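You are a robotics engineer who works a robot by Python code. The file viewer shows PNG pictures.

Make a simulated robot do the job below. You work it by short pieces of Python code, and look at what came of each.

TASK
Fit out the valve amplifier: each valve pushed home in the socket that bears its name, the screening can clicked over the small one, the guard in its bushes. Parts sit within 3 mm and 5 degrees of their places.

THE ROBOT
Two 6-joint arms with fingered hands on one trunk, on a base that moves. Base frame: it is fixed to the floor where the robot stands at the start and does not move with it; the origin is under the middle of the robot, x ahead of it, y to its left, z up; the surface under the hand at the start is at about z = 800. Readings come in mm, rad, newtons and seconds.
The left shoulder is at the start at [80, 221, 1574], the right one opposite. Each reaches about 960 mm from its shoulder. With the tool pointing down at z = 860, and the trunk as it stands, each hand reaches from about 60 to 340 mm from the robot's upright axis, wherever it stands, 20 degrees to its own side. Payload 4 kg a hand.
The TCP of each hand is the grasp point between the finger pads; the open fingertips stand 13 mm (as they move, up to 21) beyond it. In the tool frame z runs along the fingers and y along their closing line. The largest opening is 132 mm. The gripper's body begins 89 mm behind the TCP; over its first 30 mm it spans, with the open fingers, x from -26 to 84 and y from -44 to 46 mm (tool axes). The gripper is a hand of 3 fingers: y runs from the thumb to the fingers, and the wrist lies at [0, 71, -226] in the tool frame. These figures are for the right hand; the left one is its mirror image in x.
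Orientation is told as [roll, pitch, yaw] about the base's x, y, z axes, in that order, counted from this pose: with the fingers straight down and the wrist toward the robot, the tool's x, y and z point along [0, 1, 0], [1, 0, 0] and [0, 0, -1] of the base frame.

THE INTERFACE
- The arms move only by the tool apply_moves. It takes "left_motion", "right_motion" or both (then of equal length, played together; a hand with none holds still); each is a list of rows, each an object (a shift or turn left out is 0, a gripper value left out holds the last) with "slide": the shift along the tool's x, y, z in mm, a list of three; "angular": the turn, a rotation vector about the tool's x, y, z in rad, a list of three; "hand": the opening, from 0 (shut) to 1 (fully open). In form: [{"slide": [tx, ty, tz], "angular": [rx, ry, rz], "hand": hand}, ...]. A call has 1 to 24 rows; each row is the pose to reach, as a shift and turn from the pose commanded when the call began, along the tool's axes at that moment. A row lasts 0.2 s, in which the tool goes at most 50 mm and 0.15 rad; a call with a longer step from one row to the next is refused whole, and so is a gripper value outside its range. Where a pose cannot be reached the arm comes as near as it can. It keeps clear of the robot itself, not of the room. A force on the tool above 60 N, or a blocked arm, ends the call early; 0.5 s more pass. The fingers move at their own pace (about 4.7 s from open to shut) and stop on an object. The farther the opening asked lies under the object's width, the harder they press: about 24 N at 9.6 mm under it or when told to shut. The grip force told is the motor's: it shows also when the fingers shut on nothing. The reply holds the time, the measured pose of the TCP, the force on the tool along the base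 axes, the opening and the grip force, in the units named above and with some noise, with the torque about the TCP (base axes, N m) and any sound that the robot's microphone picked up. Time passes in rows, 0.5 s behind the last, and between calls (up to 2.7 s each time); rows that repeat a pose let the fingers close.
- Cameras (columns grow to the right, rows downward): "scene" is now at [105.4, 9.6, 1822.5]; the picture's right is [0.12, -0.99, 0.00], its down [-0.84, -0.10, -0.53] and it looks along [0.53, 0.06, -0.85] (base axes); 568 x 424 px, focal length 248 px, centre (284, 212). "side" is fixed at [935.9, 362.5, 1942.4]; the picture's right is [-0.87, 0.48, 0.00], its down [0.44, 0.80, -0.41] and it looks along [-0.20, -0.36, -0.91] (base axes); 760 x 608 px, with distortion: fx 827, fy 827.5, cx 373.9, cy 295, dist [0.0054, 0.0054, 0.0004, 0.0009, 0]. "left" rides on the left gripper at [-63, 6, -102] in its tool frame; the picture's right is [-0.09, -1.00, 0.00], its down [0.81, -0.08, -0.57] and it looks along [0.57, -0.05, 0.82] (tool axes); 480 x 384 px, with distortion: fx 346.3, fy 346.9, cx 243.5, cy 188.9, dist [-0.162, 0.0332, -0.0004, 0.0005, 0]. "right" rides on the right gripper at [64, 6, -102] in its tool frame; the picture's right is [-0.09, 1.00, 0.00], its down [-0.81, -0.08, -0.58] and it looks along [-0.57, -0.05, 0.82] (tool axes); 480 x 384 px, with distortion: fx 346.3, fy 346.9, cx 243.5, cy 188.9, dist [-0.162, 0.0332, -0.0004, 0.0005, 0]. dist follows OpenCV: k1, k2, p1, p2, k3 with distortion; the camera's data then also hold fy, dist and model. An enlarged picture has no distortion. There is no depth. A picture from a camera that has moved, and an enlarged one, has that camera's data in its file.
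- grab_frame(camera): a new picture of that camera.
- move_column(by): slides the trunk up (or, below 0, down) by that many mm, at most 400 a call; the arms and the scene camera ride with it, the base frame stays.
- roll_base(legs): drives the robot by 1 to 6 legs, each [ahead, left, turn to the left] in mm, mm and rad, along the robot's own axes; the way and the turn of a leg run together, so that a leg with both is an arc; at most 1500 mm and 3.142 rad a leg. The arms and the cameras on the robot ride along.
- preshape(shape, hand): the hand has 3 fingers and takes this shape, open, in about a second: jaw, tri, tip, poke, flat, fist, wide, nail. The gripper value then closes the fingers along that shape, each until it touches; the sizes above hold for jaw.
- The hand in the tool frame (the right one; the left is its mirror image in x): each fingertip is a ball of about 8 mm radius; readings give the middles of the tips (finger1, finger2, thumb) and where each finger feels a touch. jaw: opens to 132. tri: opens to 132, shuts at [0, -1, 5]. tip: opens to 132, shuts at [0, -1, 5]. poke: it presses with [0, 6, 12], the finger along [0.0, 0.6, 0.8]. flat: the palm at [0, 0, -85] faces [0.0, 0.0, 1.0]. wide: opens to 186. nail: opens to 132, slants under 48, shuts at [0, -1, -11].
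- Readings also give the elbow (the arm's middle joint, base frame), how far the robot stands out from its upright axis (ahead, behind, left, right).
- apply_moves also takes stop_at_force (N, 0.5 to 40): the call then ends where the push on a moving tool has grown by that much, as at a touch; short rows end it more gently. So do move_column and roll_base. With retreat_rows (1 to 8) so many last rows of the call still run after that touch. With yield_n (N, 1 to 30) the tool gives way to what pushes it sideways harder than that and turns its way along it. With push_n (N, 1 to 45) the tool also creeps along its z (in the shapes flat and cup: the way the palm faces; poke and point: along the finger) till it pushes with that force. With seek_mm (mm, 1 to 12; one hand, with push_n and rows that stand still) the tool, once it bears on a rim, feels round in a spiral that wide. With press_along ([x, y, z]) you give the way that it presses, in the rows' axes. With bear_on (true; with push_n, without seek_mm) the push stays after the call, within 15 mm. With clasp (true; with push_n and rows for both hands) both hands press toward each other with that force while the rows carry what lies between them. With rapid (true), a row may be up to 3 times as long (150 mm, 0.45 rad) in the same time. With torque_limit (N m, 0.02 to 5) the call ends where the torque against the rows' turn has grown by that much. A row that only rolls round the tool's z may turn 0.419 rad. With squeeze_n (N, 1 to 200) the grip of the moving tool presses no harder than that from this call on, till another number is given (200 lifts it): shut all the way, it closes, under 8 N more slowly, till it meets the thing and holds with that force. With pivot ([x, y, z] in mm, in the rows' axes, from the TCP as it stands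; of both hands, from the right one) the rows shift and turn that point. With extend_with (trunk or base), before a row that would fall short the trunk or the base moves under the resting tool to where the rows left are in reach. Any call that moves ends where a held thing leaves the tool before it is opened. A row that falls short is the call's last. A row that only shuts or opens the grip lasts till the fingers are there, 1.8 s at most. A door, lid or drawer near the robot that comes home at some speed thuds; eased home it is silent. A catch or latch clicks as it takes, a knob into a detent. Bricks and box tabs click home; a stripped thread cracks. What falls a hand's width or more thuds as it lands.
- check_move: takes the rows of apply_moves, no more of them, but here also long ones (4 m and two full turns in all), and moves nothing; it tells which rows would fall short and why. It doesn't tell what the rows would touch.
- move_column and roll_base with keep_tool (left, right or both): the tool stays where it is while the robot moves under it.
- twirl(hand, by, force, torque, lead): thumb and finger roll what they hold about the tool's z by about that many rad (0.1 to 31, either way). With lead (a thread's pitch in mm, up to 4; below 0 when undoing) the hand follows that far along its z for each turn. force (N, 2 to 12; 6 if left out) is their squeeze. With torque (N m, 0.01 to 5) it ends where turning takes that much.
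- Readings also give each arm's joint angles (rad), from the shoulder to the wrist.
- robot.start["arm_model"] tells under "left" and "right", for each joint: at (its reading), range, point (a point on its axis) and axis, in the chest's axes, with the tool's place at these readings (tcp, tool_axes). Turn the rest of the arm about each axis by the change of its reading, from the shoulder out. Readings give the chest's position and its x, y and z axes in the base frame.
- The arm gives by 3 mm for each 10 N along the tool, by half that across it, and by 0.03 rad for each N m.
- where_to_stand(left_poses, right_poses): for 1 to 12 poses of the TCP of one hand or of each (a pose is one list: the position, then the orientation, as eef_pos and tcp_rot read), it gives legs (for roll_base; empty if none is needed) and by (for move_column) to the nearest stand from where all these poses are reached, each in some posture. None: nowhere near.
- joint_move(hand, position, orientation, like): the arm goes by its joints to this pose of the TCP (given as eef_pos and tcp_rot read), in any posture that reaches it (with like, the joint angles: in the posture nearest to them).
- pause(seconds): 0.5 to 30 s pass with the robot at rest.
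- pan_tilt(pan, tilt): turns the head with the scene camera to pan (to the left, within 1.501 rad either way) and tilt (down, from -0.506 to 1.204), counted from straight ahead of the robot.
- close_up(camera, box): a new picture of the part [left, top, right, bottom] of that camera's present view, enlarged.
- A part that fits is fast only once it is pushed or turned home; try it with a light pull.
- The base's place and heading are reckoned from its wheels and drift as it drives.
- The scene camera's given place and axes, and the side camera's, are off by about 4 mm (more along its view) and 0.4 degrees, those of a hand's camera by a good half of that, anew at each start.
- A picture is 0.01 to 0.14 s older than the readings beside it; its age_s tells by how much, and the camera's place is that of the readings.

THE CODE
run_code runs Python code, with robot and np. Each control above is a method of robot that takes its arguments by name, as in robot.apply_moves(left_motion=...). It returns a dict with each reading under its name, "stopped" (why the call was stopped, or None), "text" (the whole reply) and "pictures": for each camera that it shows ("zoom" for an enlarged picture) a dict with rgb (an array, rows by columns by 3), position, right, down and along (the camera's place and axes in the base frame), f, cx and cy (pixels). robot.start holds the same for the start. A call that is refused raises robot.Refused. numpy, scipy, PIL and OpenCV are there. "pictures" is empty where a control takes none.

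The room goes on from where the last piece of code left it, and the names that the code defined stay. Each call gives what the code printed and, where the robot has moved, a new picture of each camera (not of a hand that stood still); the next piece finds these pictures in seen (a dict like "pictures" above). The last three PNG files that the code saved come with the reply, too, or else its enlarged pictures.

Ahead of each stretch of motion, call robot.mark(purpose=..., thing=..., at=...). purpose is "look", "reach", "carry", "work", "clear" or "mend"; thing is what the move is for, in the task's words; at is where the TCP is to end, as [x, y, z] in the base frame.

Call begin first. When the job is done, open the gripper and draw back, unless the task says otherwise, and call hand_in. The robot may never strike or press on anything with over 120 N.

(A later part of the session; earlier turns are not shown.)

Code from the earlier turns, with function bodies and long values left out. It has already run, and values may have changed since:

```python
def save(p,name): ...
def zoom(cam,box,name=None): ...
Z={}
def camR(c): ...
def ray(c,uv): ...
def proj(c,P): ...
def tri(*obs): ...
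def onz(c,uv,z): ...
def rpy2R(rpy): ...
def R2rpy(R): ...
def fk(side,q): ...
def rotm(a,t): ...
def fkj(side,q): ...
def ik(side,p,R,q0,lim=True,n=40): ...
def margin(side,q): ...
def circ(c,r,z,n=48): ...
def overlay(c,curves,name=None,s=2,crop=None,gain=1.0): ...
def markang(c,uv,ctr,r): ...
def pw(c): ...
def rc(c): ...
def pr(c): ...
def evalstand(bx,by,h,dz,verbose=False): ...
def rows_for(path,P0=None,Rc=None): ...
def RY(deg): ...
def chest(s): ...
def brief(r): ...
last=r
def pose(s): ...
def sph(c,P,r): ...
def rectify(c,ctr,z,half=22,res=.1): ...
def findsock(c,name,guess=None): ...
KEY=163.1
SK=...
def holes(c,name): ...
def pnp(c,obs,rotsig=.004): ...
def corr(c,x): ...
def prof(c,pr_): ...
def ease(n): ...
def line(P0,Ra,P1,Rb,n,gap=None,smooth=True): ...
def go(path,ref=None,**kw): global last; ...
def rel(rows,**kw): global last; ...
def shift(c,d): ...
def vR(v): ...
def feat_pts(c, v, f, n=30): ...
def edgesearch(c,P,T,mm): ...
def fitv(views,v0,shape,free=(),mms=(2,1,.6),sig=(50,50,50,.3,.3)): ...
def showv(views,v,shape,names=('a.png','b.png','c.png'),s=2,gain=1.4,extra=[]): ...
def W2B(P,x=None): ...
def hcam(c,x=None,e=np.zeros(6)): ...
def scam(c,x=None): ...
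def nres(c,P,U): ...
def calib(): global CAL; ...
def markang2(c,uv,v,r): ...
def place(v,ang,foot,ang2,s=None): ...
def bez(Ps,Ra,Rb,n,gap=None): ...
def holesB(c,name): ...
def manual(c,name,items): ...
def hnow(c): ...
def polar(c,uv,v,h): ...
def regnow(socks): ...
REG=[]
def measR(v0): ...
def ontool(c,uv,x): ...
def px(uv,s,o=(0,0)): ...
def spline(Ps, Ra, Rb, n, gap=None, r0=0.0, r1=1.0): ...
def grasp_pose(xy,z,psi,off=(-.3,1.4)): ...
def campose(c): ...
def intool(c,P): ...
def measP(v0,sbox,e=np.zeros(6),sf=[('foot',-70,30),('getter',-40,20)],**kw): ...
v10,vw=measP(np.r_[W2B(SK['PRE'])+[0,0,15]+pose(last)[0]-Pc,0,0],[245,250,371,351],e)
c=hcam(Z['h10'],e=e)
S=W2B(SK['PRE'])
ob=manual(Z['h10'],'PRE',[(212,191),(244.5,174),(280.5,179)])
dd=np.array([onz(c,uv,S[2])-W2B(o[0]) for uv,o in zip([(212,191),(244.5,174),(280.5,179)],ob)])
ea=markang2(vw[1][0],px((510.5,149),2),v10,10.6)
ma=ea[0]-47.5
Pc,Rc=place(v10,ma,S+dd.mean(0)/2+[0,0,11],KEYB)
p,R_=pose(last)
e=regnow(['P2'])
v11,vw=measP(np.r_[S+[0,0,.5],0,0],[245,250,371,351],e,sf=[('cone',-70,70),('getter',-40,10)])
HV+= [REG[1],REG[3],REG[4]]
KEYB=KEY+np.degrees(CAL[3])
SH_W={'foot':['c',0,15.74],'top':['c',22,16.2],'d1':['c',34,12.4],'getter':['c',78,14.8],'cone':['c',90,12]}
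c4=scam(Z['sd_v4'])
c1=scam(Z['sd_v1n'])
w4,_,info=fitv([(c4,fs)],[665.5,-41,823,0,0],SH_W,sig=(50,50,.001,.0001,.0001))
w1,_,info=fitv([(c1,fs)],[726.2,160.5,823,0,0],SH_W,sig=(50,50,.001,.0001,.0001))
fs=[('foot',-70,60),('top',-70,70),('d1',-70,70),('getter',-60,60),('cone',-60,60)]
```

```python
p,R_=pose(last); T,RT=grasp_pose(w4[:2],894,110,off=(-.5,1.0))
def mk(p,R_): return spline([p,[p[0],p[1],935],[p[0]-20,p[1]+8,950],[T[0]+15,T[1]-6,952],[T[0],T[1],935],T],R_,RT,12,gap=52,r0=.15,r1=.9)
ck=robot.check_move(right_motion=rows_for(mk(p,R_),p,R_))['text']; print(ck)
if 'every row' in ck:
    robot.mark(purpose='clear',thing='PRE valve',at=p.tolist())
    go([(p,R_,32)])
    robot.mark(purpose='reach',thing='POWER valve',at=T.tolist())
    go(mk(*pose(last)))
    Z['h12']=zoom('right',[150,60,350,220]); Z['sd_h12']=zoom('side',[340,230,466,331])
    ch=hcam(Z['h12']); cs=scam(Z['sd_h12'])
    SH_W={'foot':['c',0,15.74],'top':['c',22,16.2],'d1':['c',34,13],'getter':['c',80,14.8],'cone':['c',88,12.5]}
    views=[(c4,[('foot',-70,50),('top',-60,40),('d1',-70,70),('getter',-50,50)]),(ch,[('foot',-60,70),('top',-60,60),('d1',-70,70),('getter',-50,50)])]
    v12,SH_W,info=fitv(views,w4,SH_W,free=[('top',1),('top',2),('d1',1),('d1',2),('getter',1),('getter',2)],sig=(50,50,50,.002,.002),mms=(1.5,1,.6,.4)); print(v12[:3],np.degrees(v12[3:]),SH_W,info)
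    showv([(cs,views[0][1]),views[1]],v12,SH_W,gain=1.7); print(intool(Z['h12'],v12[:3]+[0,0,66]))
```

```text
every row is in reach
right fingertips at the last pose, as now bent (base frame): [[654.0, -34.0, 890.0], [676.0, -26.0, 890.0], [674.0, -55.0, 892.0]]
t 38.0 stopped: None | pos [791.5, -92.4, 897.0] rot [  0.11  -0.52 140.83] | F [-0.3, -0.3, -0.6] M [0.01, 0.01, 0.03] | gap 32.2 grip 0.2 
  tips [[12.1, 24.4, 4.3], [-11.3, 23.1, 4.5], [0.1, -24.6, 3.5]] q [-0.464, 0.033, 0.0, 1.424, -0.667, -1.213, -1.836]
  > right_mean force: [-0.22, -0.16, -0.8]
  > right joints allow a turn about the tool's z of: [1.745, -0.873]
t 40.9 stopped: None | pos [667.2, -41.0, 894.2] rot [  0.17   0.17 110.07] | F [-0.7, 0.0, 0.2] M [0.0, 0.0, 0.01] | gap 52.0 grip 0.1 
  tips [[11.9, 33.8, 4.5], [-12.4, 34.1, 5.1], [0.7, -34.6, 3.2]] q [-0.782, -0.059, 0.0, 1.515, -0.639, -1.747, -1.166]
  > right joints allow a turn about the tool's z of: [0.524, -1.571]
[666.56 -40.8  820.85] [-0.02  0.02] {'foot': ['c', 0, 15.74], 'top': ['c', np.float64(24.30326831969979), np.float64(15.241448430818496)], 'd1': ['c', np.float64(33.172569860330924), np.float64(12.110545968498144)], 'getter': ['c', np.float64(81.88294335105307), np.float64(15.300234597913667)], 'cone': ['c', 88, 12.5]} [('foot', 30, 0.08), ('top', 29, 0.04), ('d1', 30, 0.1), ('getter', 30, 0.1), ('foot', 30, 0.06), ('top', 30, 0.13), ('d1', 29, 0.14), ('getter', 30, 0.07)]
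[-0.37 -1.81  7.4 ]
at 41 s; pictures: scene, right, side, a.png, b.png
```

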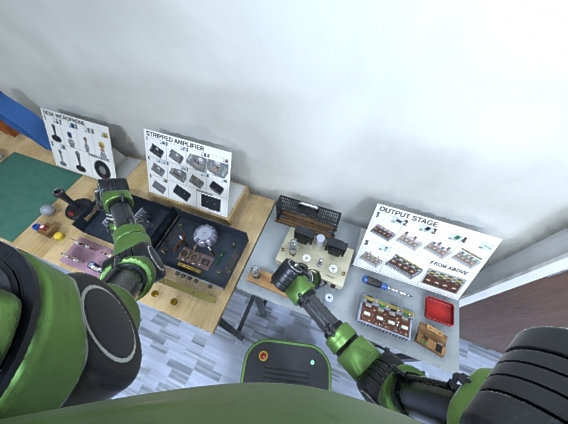

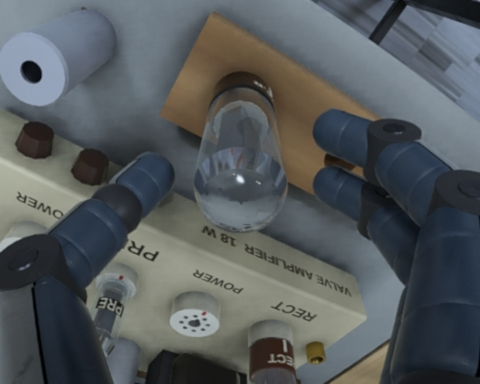

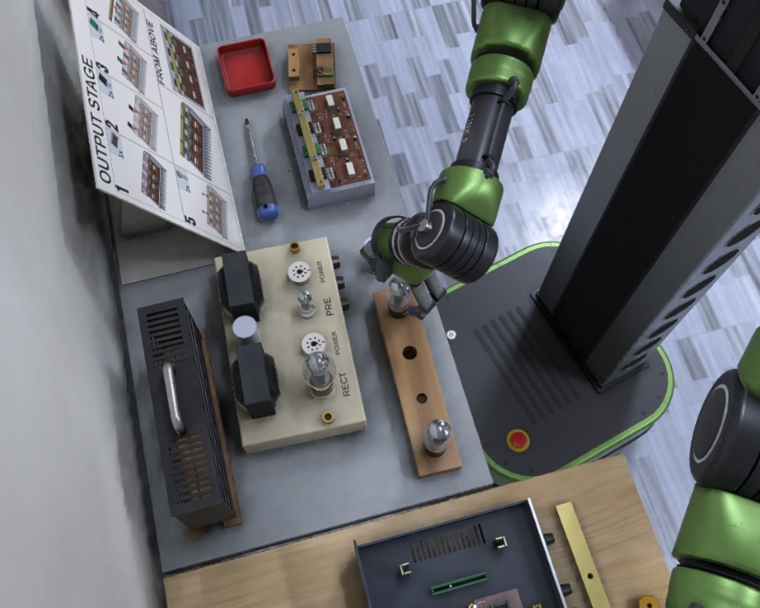

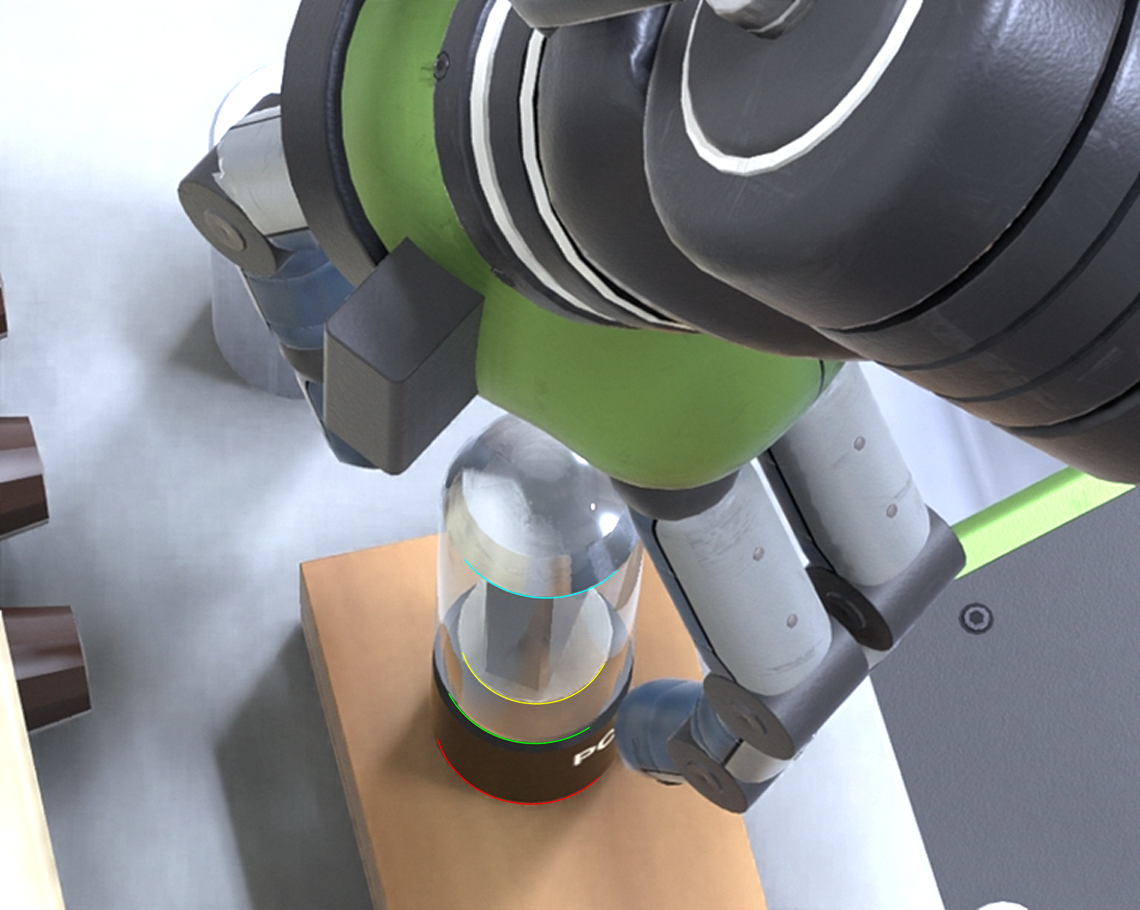

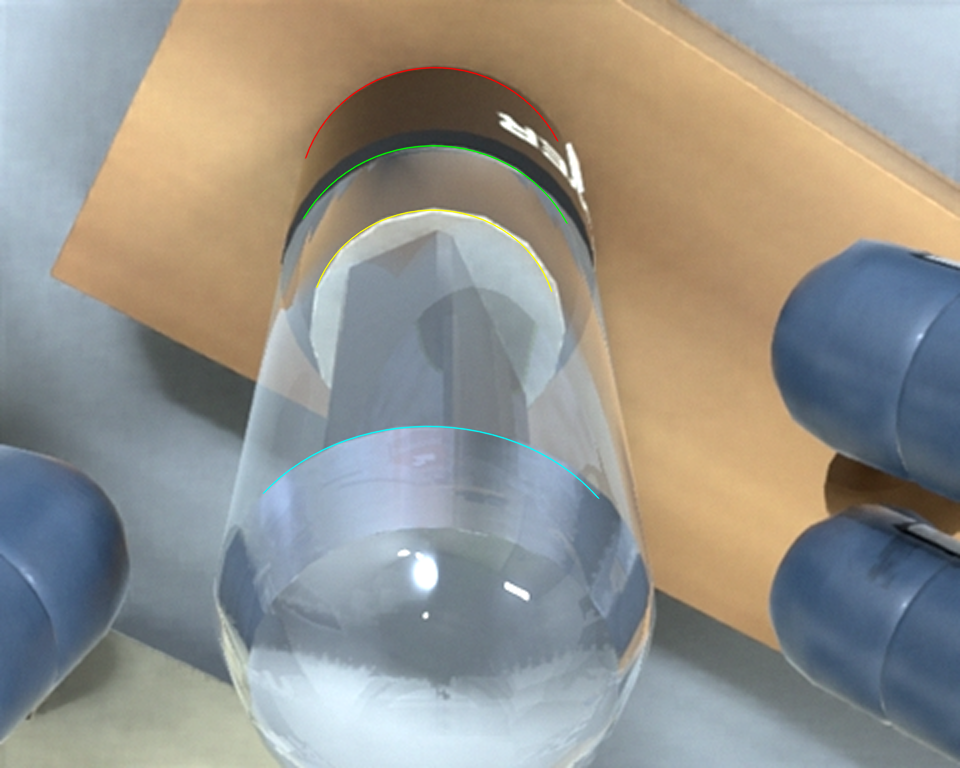

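```python
Z['h12can']=zoom('right',[0,0,135,108],'c.png')
print(markang2(ch,px((574,160),2),v12,16.4),[polar(ch,px(uv,2),v12,33.2) for uv in [(436,208),(486,216),(528,246)]])
p,R_=pose(last); T=p+R_@np.array([0.1,-2.1,0])
robot.mark(purpose='reach',thing='POWER valve',at=T.tolist())
go(line(p,R_,T,R_,2,gap=42)+[(T,R_,0)]*2,squeeze_n=14)
def measW(v0,sbox,sock,e=np.zeros(6),sf=[('foot',-70,40),('d1',-70,10),('getter',-50,10)],**kw):
    a=scam(zoom('side',sbox)); b=hcam(zoom('right',[165,58,315,178]),e=e)
    views=[(a,sf),(b,[('foot',-45,70),('d1',-65,70),('getter',-30,50)])]
    v,_,info=fitv([(a,sf[:1]),(b,[('foot',-45,70)])],v0,SH_W,mms=(2.5,1.5),sig=(50,50,3,.001,.001))
    v,_,info=fitv(views,v,SH_W,mms=(1.5,1,.6,.4),**kw); print('foot',v[:3],'foot-socket',v[:3]-W2B(SK[sock]),'tilt',np.degrees(v[3:]),info); showv(views,v,SH_W,gain=1.3); return v,views
v13,vw=measW(v12,[340,230,466,331],'P2')
```

```text
(118.09472201625037, -4.59039400377722) [(193.4, 12.28), (171.2, 12.54), (148.1, 12.45)]
t 43.3 stopped: None | pos [667.7, -42.5, 895.2] rot [  0.17   0.17 110.07] | F [-0.3, 0.4, -0.1] M [0.0, 0.0, -0.03] | gap 24.7 grip 11.3 
  tips [[11.8, 19.7, 4.6], [-11.2, 20.4, 4.9], [0.1, -19.8, 3.6]] q [-0.775, -0.063, 0.0, 1.518, -0.639, -1.744, -1.169]
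  > right_mean force: [0.24, -0.07, 0.16]
  > right_touch: [[7.8, 15.4, 4.4], [-8.2, 15.6, 4.8], [-1.2, -13.7, 3.8]]
  > right joints allow a turn about the tool's z of: [0.524, -1.571]
foot [667.7  -41.61 821.56] foot-socket [-106.14  104.4   -45.01] tilt [-1.24 -1.  ] [('foot', 30, 0.08), ('d1', 30, 0.15), ('getter', 30, 0.1), ('foot', 30, 0.06), ('d1', 30, 0.16), ('getter', 30, 0.05)]
at 43 s; pictures: scene, right, side, c.png, a.png, b.png
```

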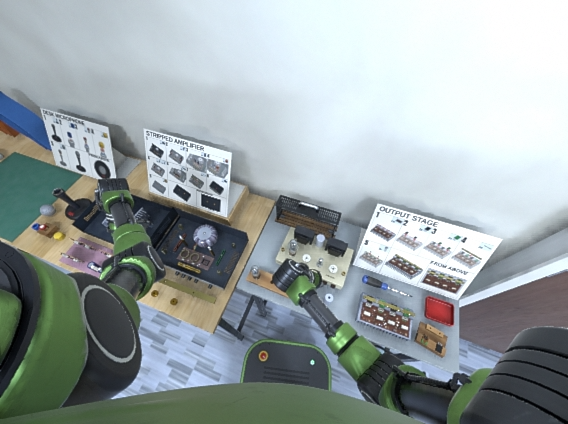

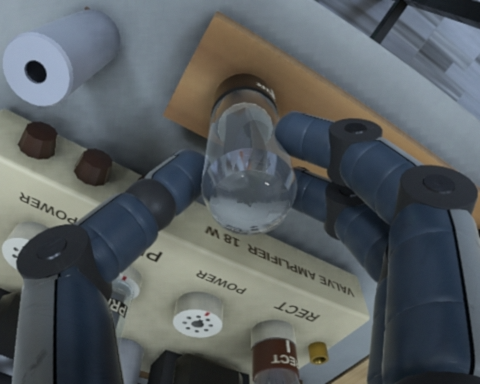

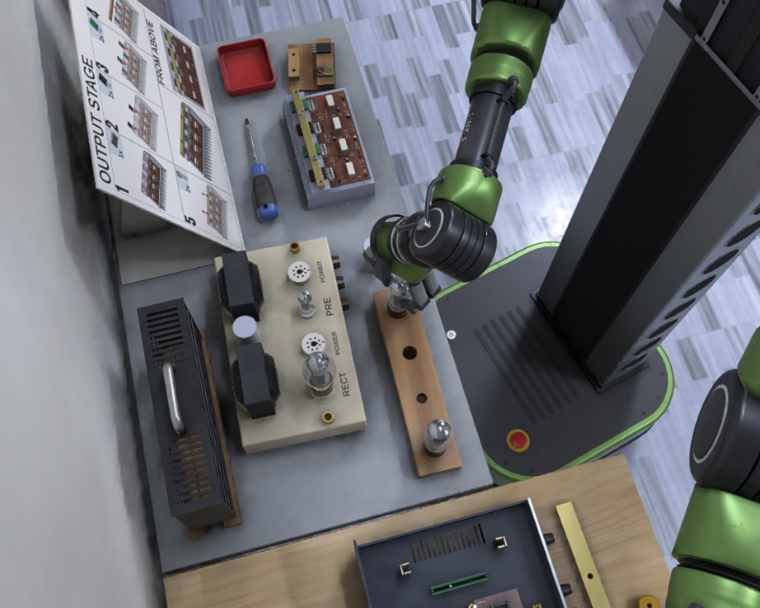

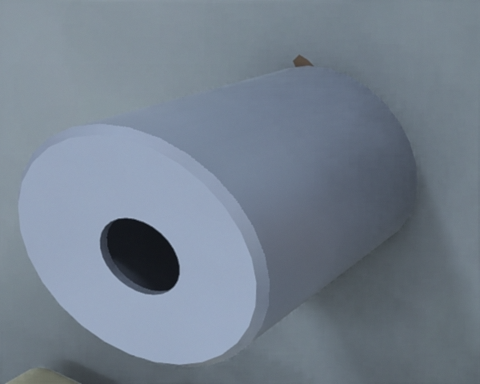

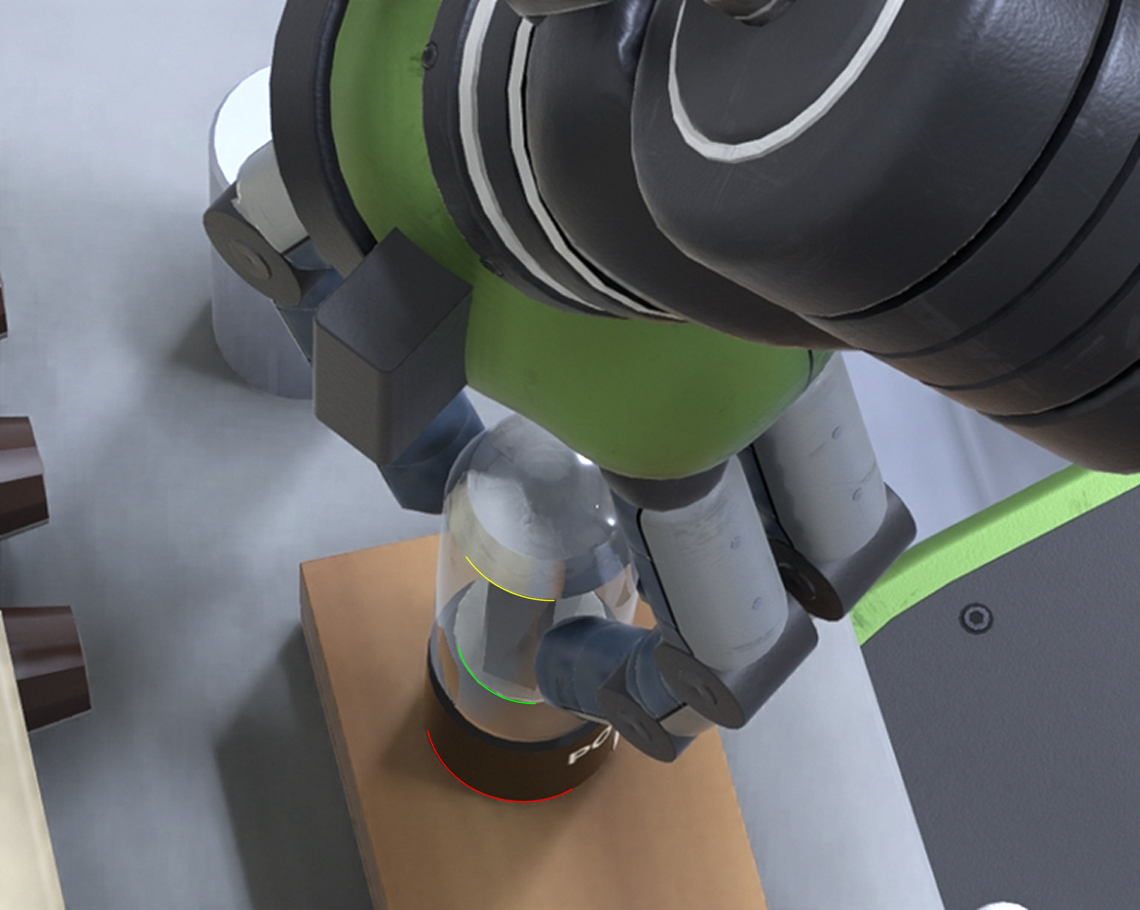

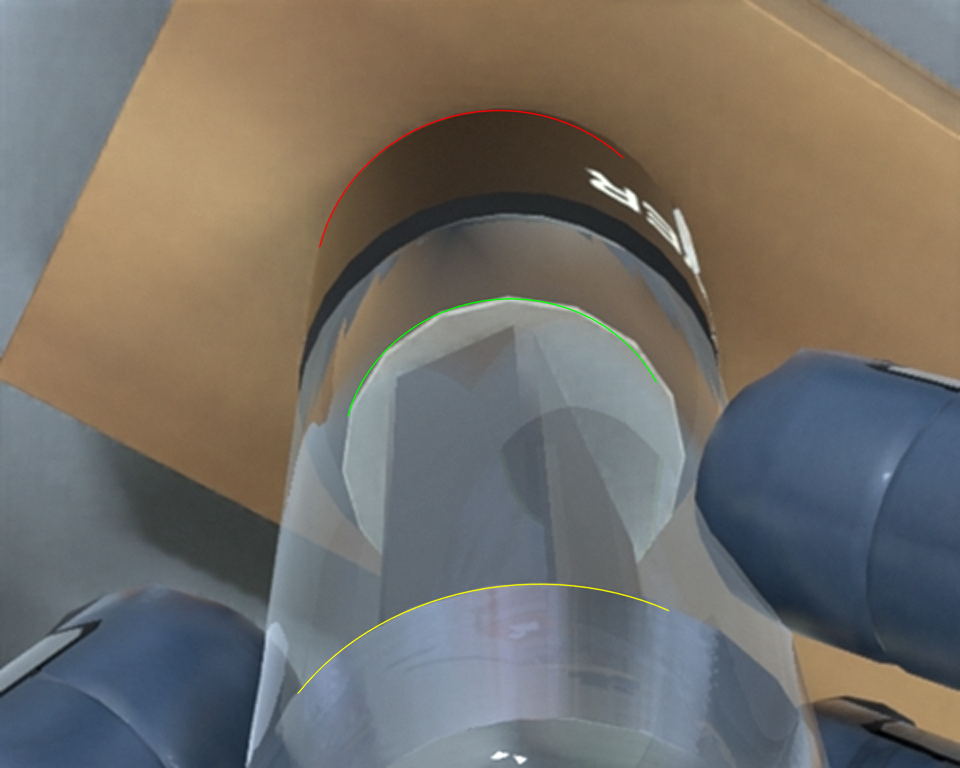

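```python
def phase16(c,v,h,near,a0=-65,a1=70):
    P,Tn=feat_pts(c,v,['c',h,12.3,a0,a1],n=140); E,nn,ok,sc_=edgesearch(c,P,Tn,.45); Rv=vR(v); th=[];rr=[]
    for uv in E[ok]:
        o,d=ray(c,uv); o=Rv.T@(o-v[:3]); d=Rv.T@d; Q=o+d*(h-o[2])/d[2]; th.append(np.arctan2(Q[1],Q[0])); rr.append(np.hypot(Q[0],Q[1]))
    th=np.array(th); rr=np.array(rr); best=[]
    for ph in near+np.arange(-11.25,11.25,.25):
        u=(np.degrees(th)-ph)%22.5-11.25; y=rr-12.2/np.cos(np.radians(u)); A=np.c_[np.ones_like(th),np.cos(th),np.sin(th)]
        best.append((np.abs(y-A@np.linalg.lstsq(A,y,rcond=None)[0]).mean(),ph))
    return min(best)[1],round(min(best)[0],3),round(max(best)[0],3)
vs=[polar(vw[1][0],px(uv,2),v13,33.2) for uv in [(442,311),(510,296),(578,306),(634,342)]]; print(vs,phase16(vw[1][0],v13,33.2,126))
ma=np.mean([a[0]-k*22.5 for a,k in zip(vs,(4,3,2,1))]); print(ma)
p,R_=pose(last); S=W2B(SK['P2'])
Pc,Rc=place(v13,ma,S+[0,0,21],KEYB); print(Pc,np.degrees(R2rpy(Rc)))
path=spline([p,p+[0,0,52],[680,-70,962],[745,-146,975],Pc+[0,0,10],Pc],R_,Rc,14,r0=.1,r1=.85)
ck=robot.check_move(right_motion=rows_for(path,p,R_))['text']; print(ck)
if 'every row' in ck:
    robot.mark(purpose='carry',thing='POWER valve',at=Pc.tolist())
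    go(path)
    v14,vw=measW(np.r_[S+[0,0,21],0,0],[235,210,361,311],'P2')
    Z['h14']=zoom('right',[190,40,290,120],'c.png')
```

```text
[(217.3, 12.17), (194.3, 12.29), (171.8, 12.52), (149.5, 12.56)] (np.float64(127.75), np.float64(0.021), np.float64(0.118))
126.97500000000001
[ 776.34 -147.27  961.16] [  0.68  -1.34 146.22]
every row is in reach
right fingertips at the last pose, as now bent (base frame): [[752.0, -146.0, 956.0], [765.0, -126.0, 956.0], [792.0, -158.0, 956.0]]
t 46.6 stopped: None | pos [774.8, -148.3, 960.4] rot [  0.52  -1.26 146.05] | F [0.2, -0.6, -0.5] M [-0.01, 0.03, -0.02] | gap 24.8 grip 13.9 
  tips [[11.8, 19.7, 4.6], [-11.2, 20.4, 4.9], [0.3, -19.0, 3.2]] q [-0.325, -0.091, 0.0, 1.745, -0.552, -1.253, -2.162]
  > right_touch: [[8.3, 15.9, 5.2], [-8.8, 15.0, 3.9], [-0.7, -14.5, 3.9]]
  > right joints allow a turn about the tool's z of: [1.222, -0.524]
foot [ 774.36 -146.11  889.2 ] foot-socket [ 0.52 -0.09 22.64] tilt [0.01 0.02] [('foot', 30, 0.3), ('d1', 29, 0.16), ('getter', 30, 0.14), ('foot', 30, 0.11), ('d1', 30, 0.12), ('getter', 30, 0.05)]
at 47 s; pictures: scene, right, side, a.png, b.png, c.png
```

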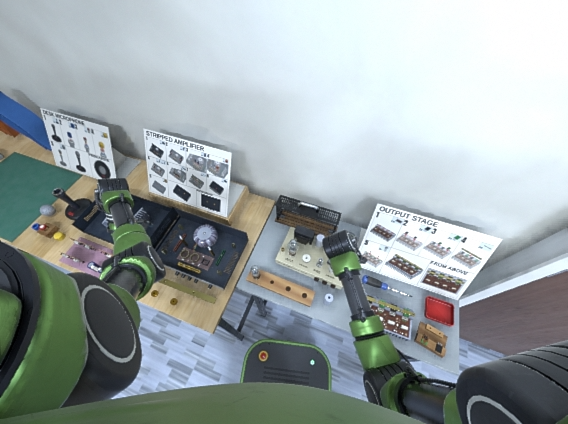

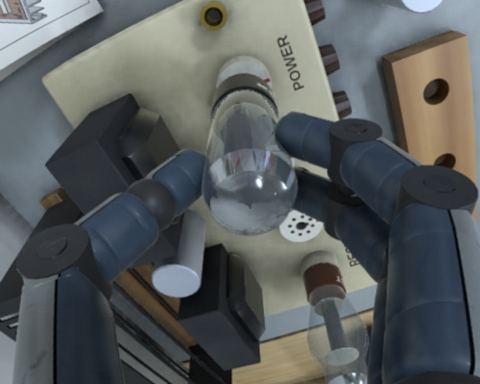

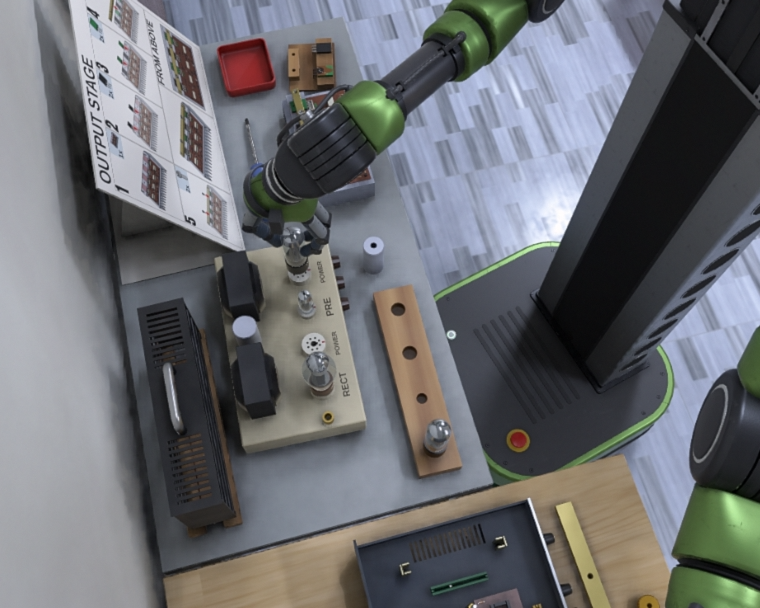

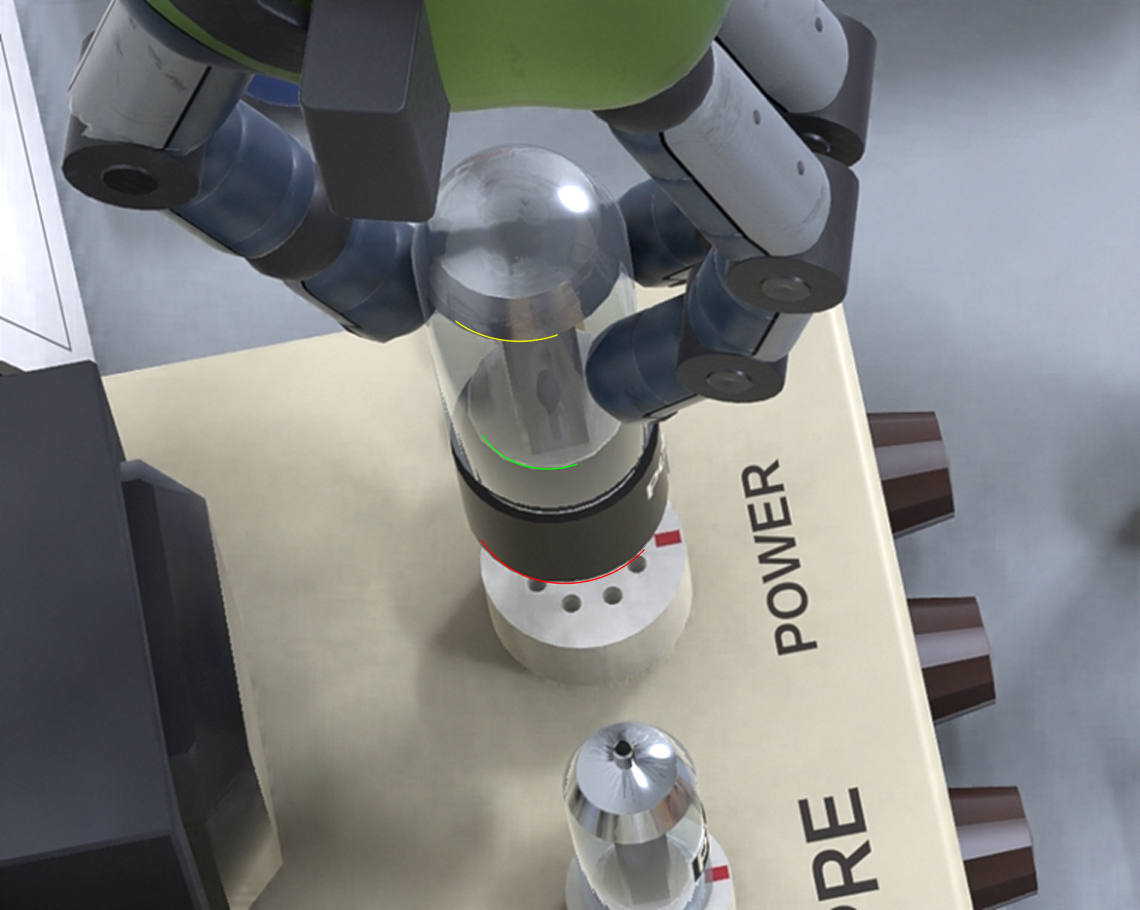

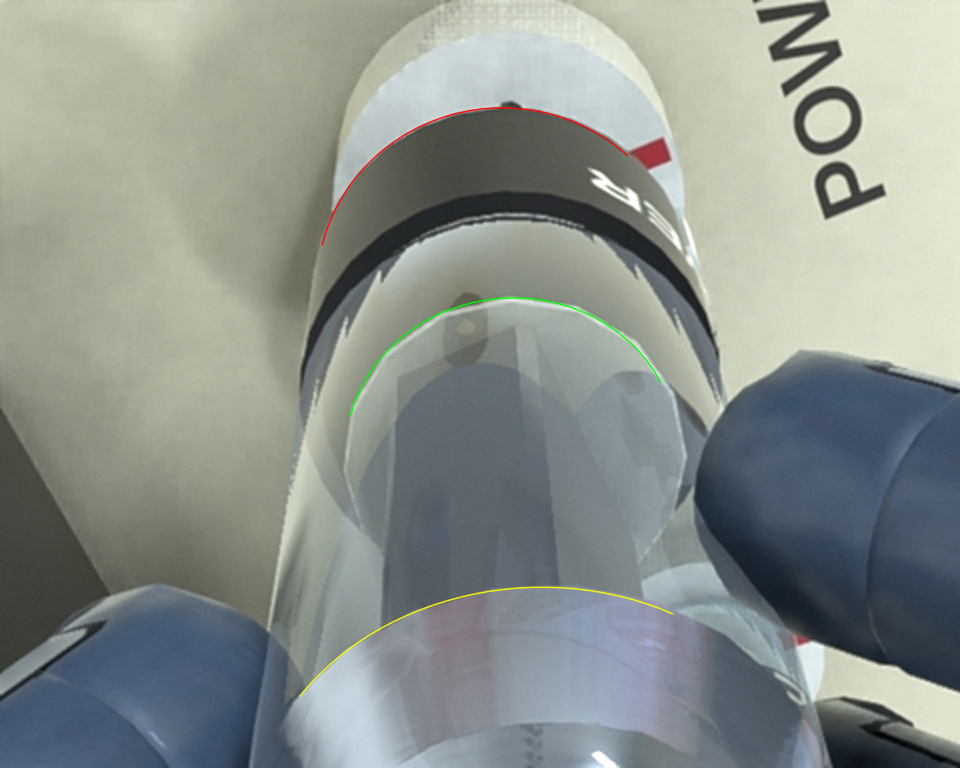

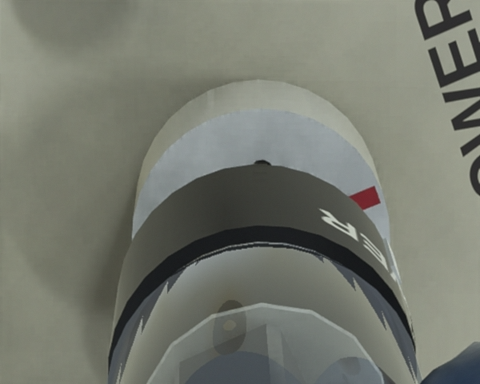

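```python
e=regnow(['P1'])
v14,vw=measW(v14,[235,210,361,311],'P2',e,sf=[('foot',-70,60),('d1',-70,60),('getter',-50,40)])
print(phase16(vw[1][0],v14,33.2,KEYB),phase16(vw[0][0],v14,33.2,KEYB,-70,60),KEYB)
c=hcam(Z['h14'],e=e); sv,_,info=fitv([(c,[('s',-60,70)])],np.r_[S,0,0],{'s':['c',0,16.5]},sig=(50,50,.001,.0001,.0001),mms=(1,.5)); print(sv[:3]-S,info)
overlay(c,[circ(S,16.5,S[2])],'c.png');
```

```text
reg 7 [ 0.14 -0.61 -0.46] [-0.13  0.   -0.04] 6.2
foot [ 774.47 -146.94  888.18] foot-socket [ 0.63 -0.92 21.62] tilt [-0.1   0.11] [('foot', 30, 0.09), ('d1', 30, 0.07), ('getter', 30, 0.06), ('foot', 30, 0.07), ('d1', 30, 0.1), ('getter', 30, 0.05)]
(np.float64(165.1310266443496), np.float64(0.023), np.float64(0.119)) (np.float64(164.6310266443496), np.float64(0.027), np.float64(0.122)) 163.1310266443496
[-0.05 -0.14  0.  ] [('s', 30, 0.03)]
at 47 s; pictures: a.png, b.png, c.png
```

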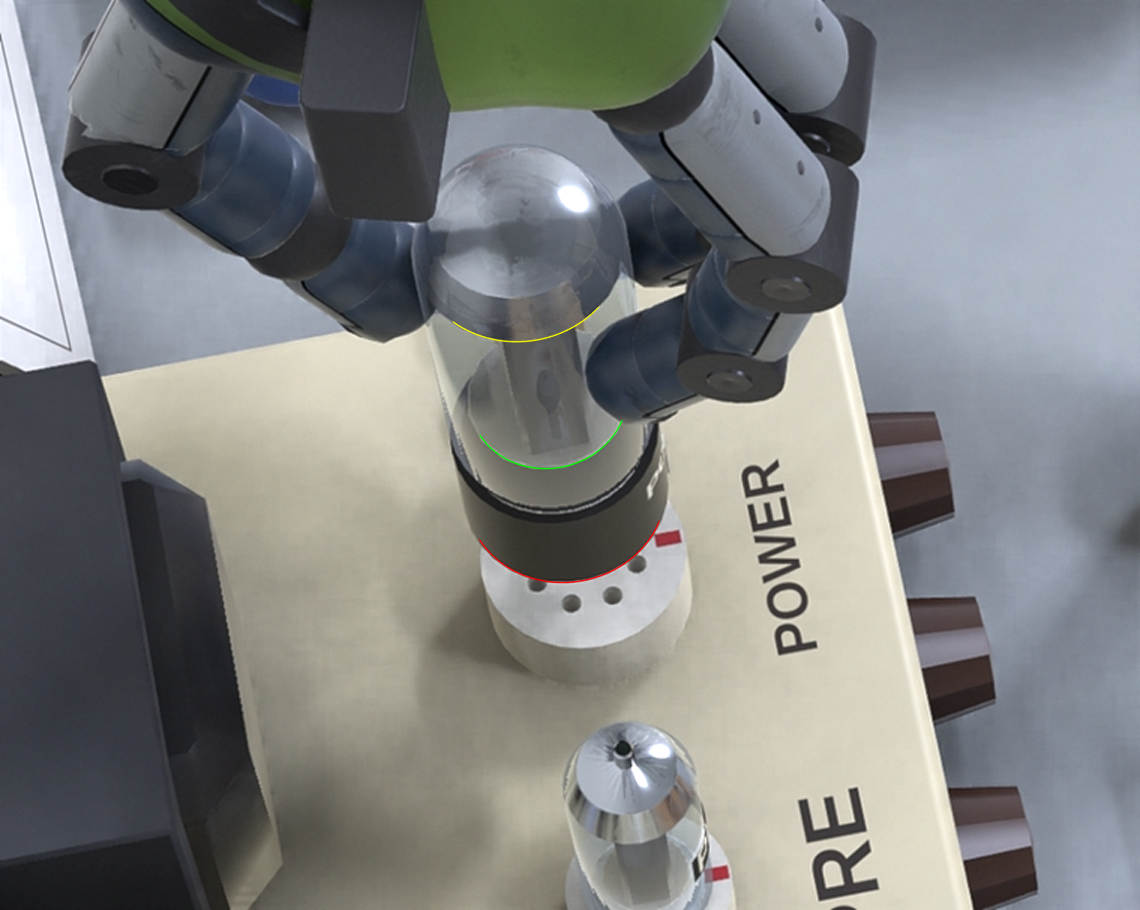

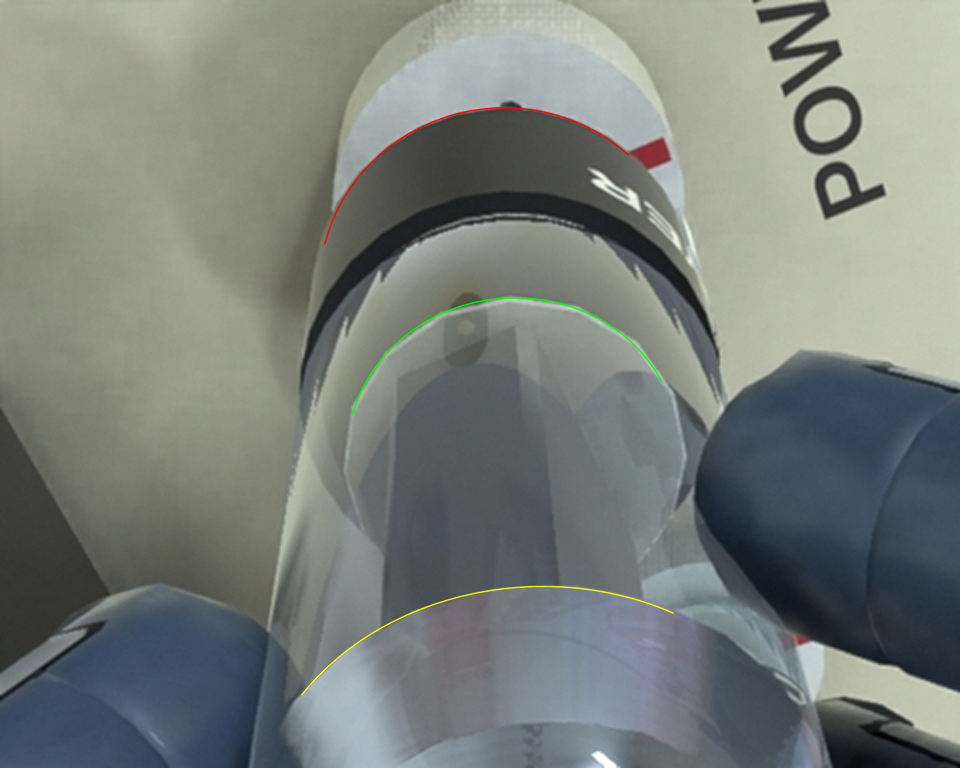

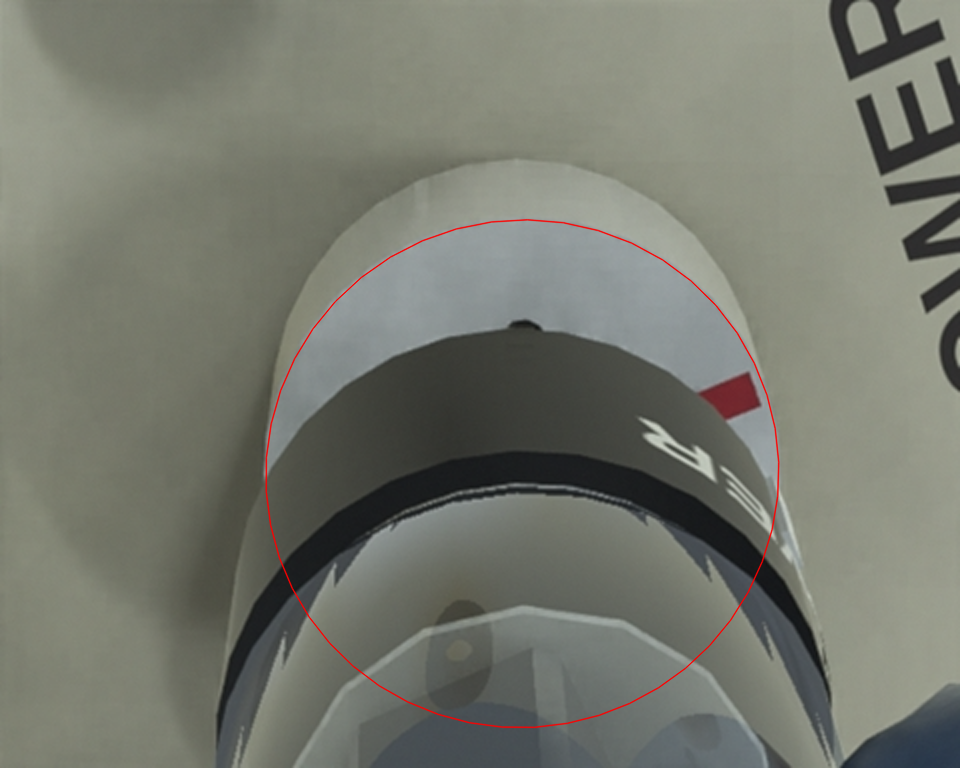

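```python
def pulltest():
    p,R_=pose(last); up=1.7+.35*max(last['right_contact_force'][2],0)
    return go([(p+[0,0,z],R_) for z in (up/2,up,up)],stop_at_force=8+max(last['right_contact_force'][2],0))
p,R_=pose(last)
Pc,Rc=place(v14,164.8,S+[0,0,17],KEYB)
robot.mark(purpose='work',thing='POWER valve',at=(Pc-[0,0,17]).tolist())
r=go(line(p,R_,Pc,Rc,2,smooth=False)+[(Pc-[0,0,z],Rc) for z in np.arange(1.7,20.5,1.7)],stop_at_force=6)
if 'snap' in r['text']: pulltest()
e=regnow(['P1'])
v15,vw=measW(np.r_[S+[0,0,max(0,17+pose(last)[0][2]-Pc[2])],0,0],[235,210,361,311],'P2',e,sf=[('foot',-70,60),('d1',-70,60),('getter',-50,40)])
Z['sd_can']=zoom('side',[320,200,446,301]); Z['sc_can']=zoom('scene',[310,282,350,312],'c.png')
```

```text
t 50.2 stopped: stopped in row 14 (right hand): the force on the tool changed by as much as was asked; the commanded pose now lies on the row's line, as far along as the tool got | pos [774.0, -146.5, 939.6] rot [  0.29  -0.97 144.5 ] | F [-1.8, 0.2, -1.3] M [0.0, -0.01, 0.0] | gap 25.0 grip 14.0 
  tips [[11.8, 19.7, 4.6], [-11.2, 20.4, 4.9], [0.3, -19.0, 3.2]] q [-0.333, -0.089, 0.0, 1.679, -0.579, -1.213, -2.093]
  > right_touch: [[8.4, 15.4, 4.8], [-8.7, 15.2, 5.1], [-0.5, -14.5, 4.3]]
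  > right joints allow a turn about the tool's z of: [1.222, -0.698]
  > heard: snap
  > stopped in row 14 (right hand): the force on the tool changed by as much as was asked; the commanded pose now lies on the row's line, as far along as the tool got
t 51.0 stopped: None | pos [774.0, -146.6, 939.8] rot [  0.17  -0.97 144.5 ] | F [-1.6, 0.0, -3.7] M [-0.01, 0.0, 0.02] | gap 25.0 grip 14.1 
  tips [[11.8, 19.7, 4.6], [-11.2, 20.4, 4.9], [0.3, -19.0, 3.2]] q [-0.333, -0.091, 0.0, 1.681, -0.579, -1.213, -2.093]
  > right_touch: [[7.8, 16.6, 5.6], [-8.8, 15.6, 4.6], [-0.7, -13.8, 3.8]]
  > right joints allow a turn about the tool's z of: [1.222, -0.698]
reg 8 [-0.1  -0.09 -0.14] [-0.02  0.02  0.01] 0.4
foot [ 773.83 -146.34  866.02] foot-socket [-0.01 -0.32 -0.54] tilt [-0.08  0.15] [('foot', 26, 0.05), ('d1', 30, 0.06), ('getter', 30, 0.06), ('foot', 30, 0.06), ('d1', 30, 0.08), ('getter', 30, 0.06)]
at 51 s; pictures: scene, right, side, a.png, b.png, c.png
```

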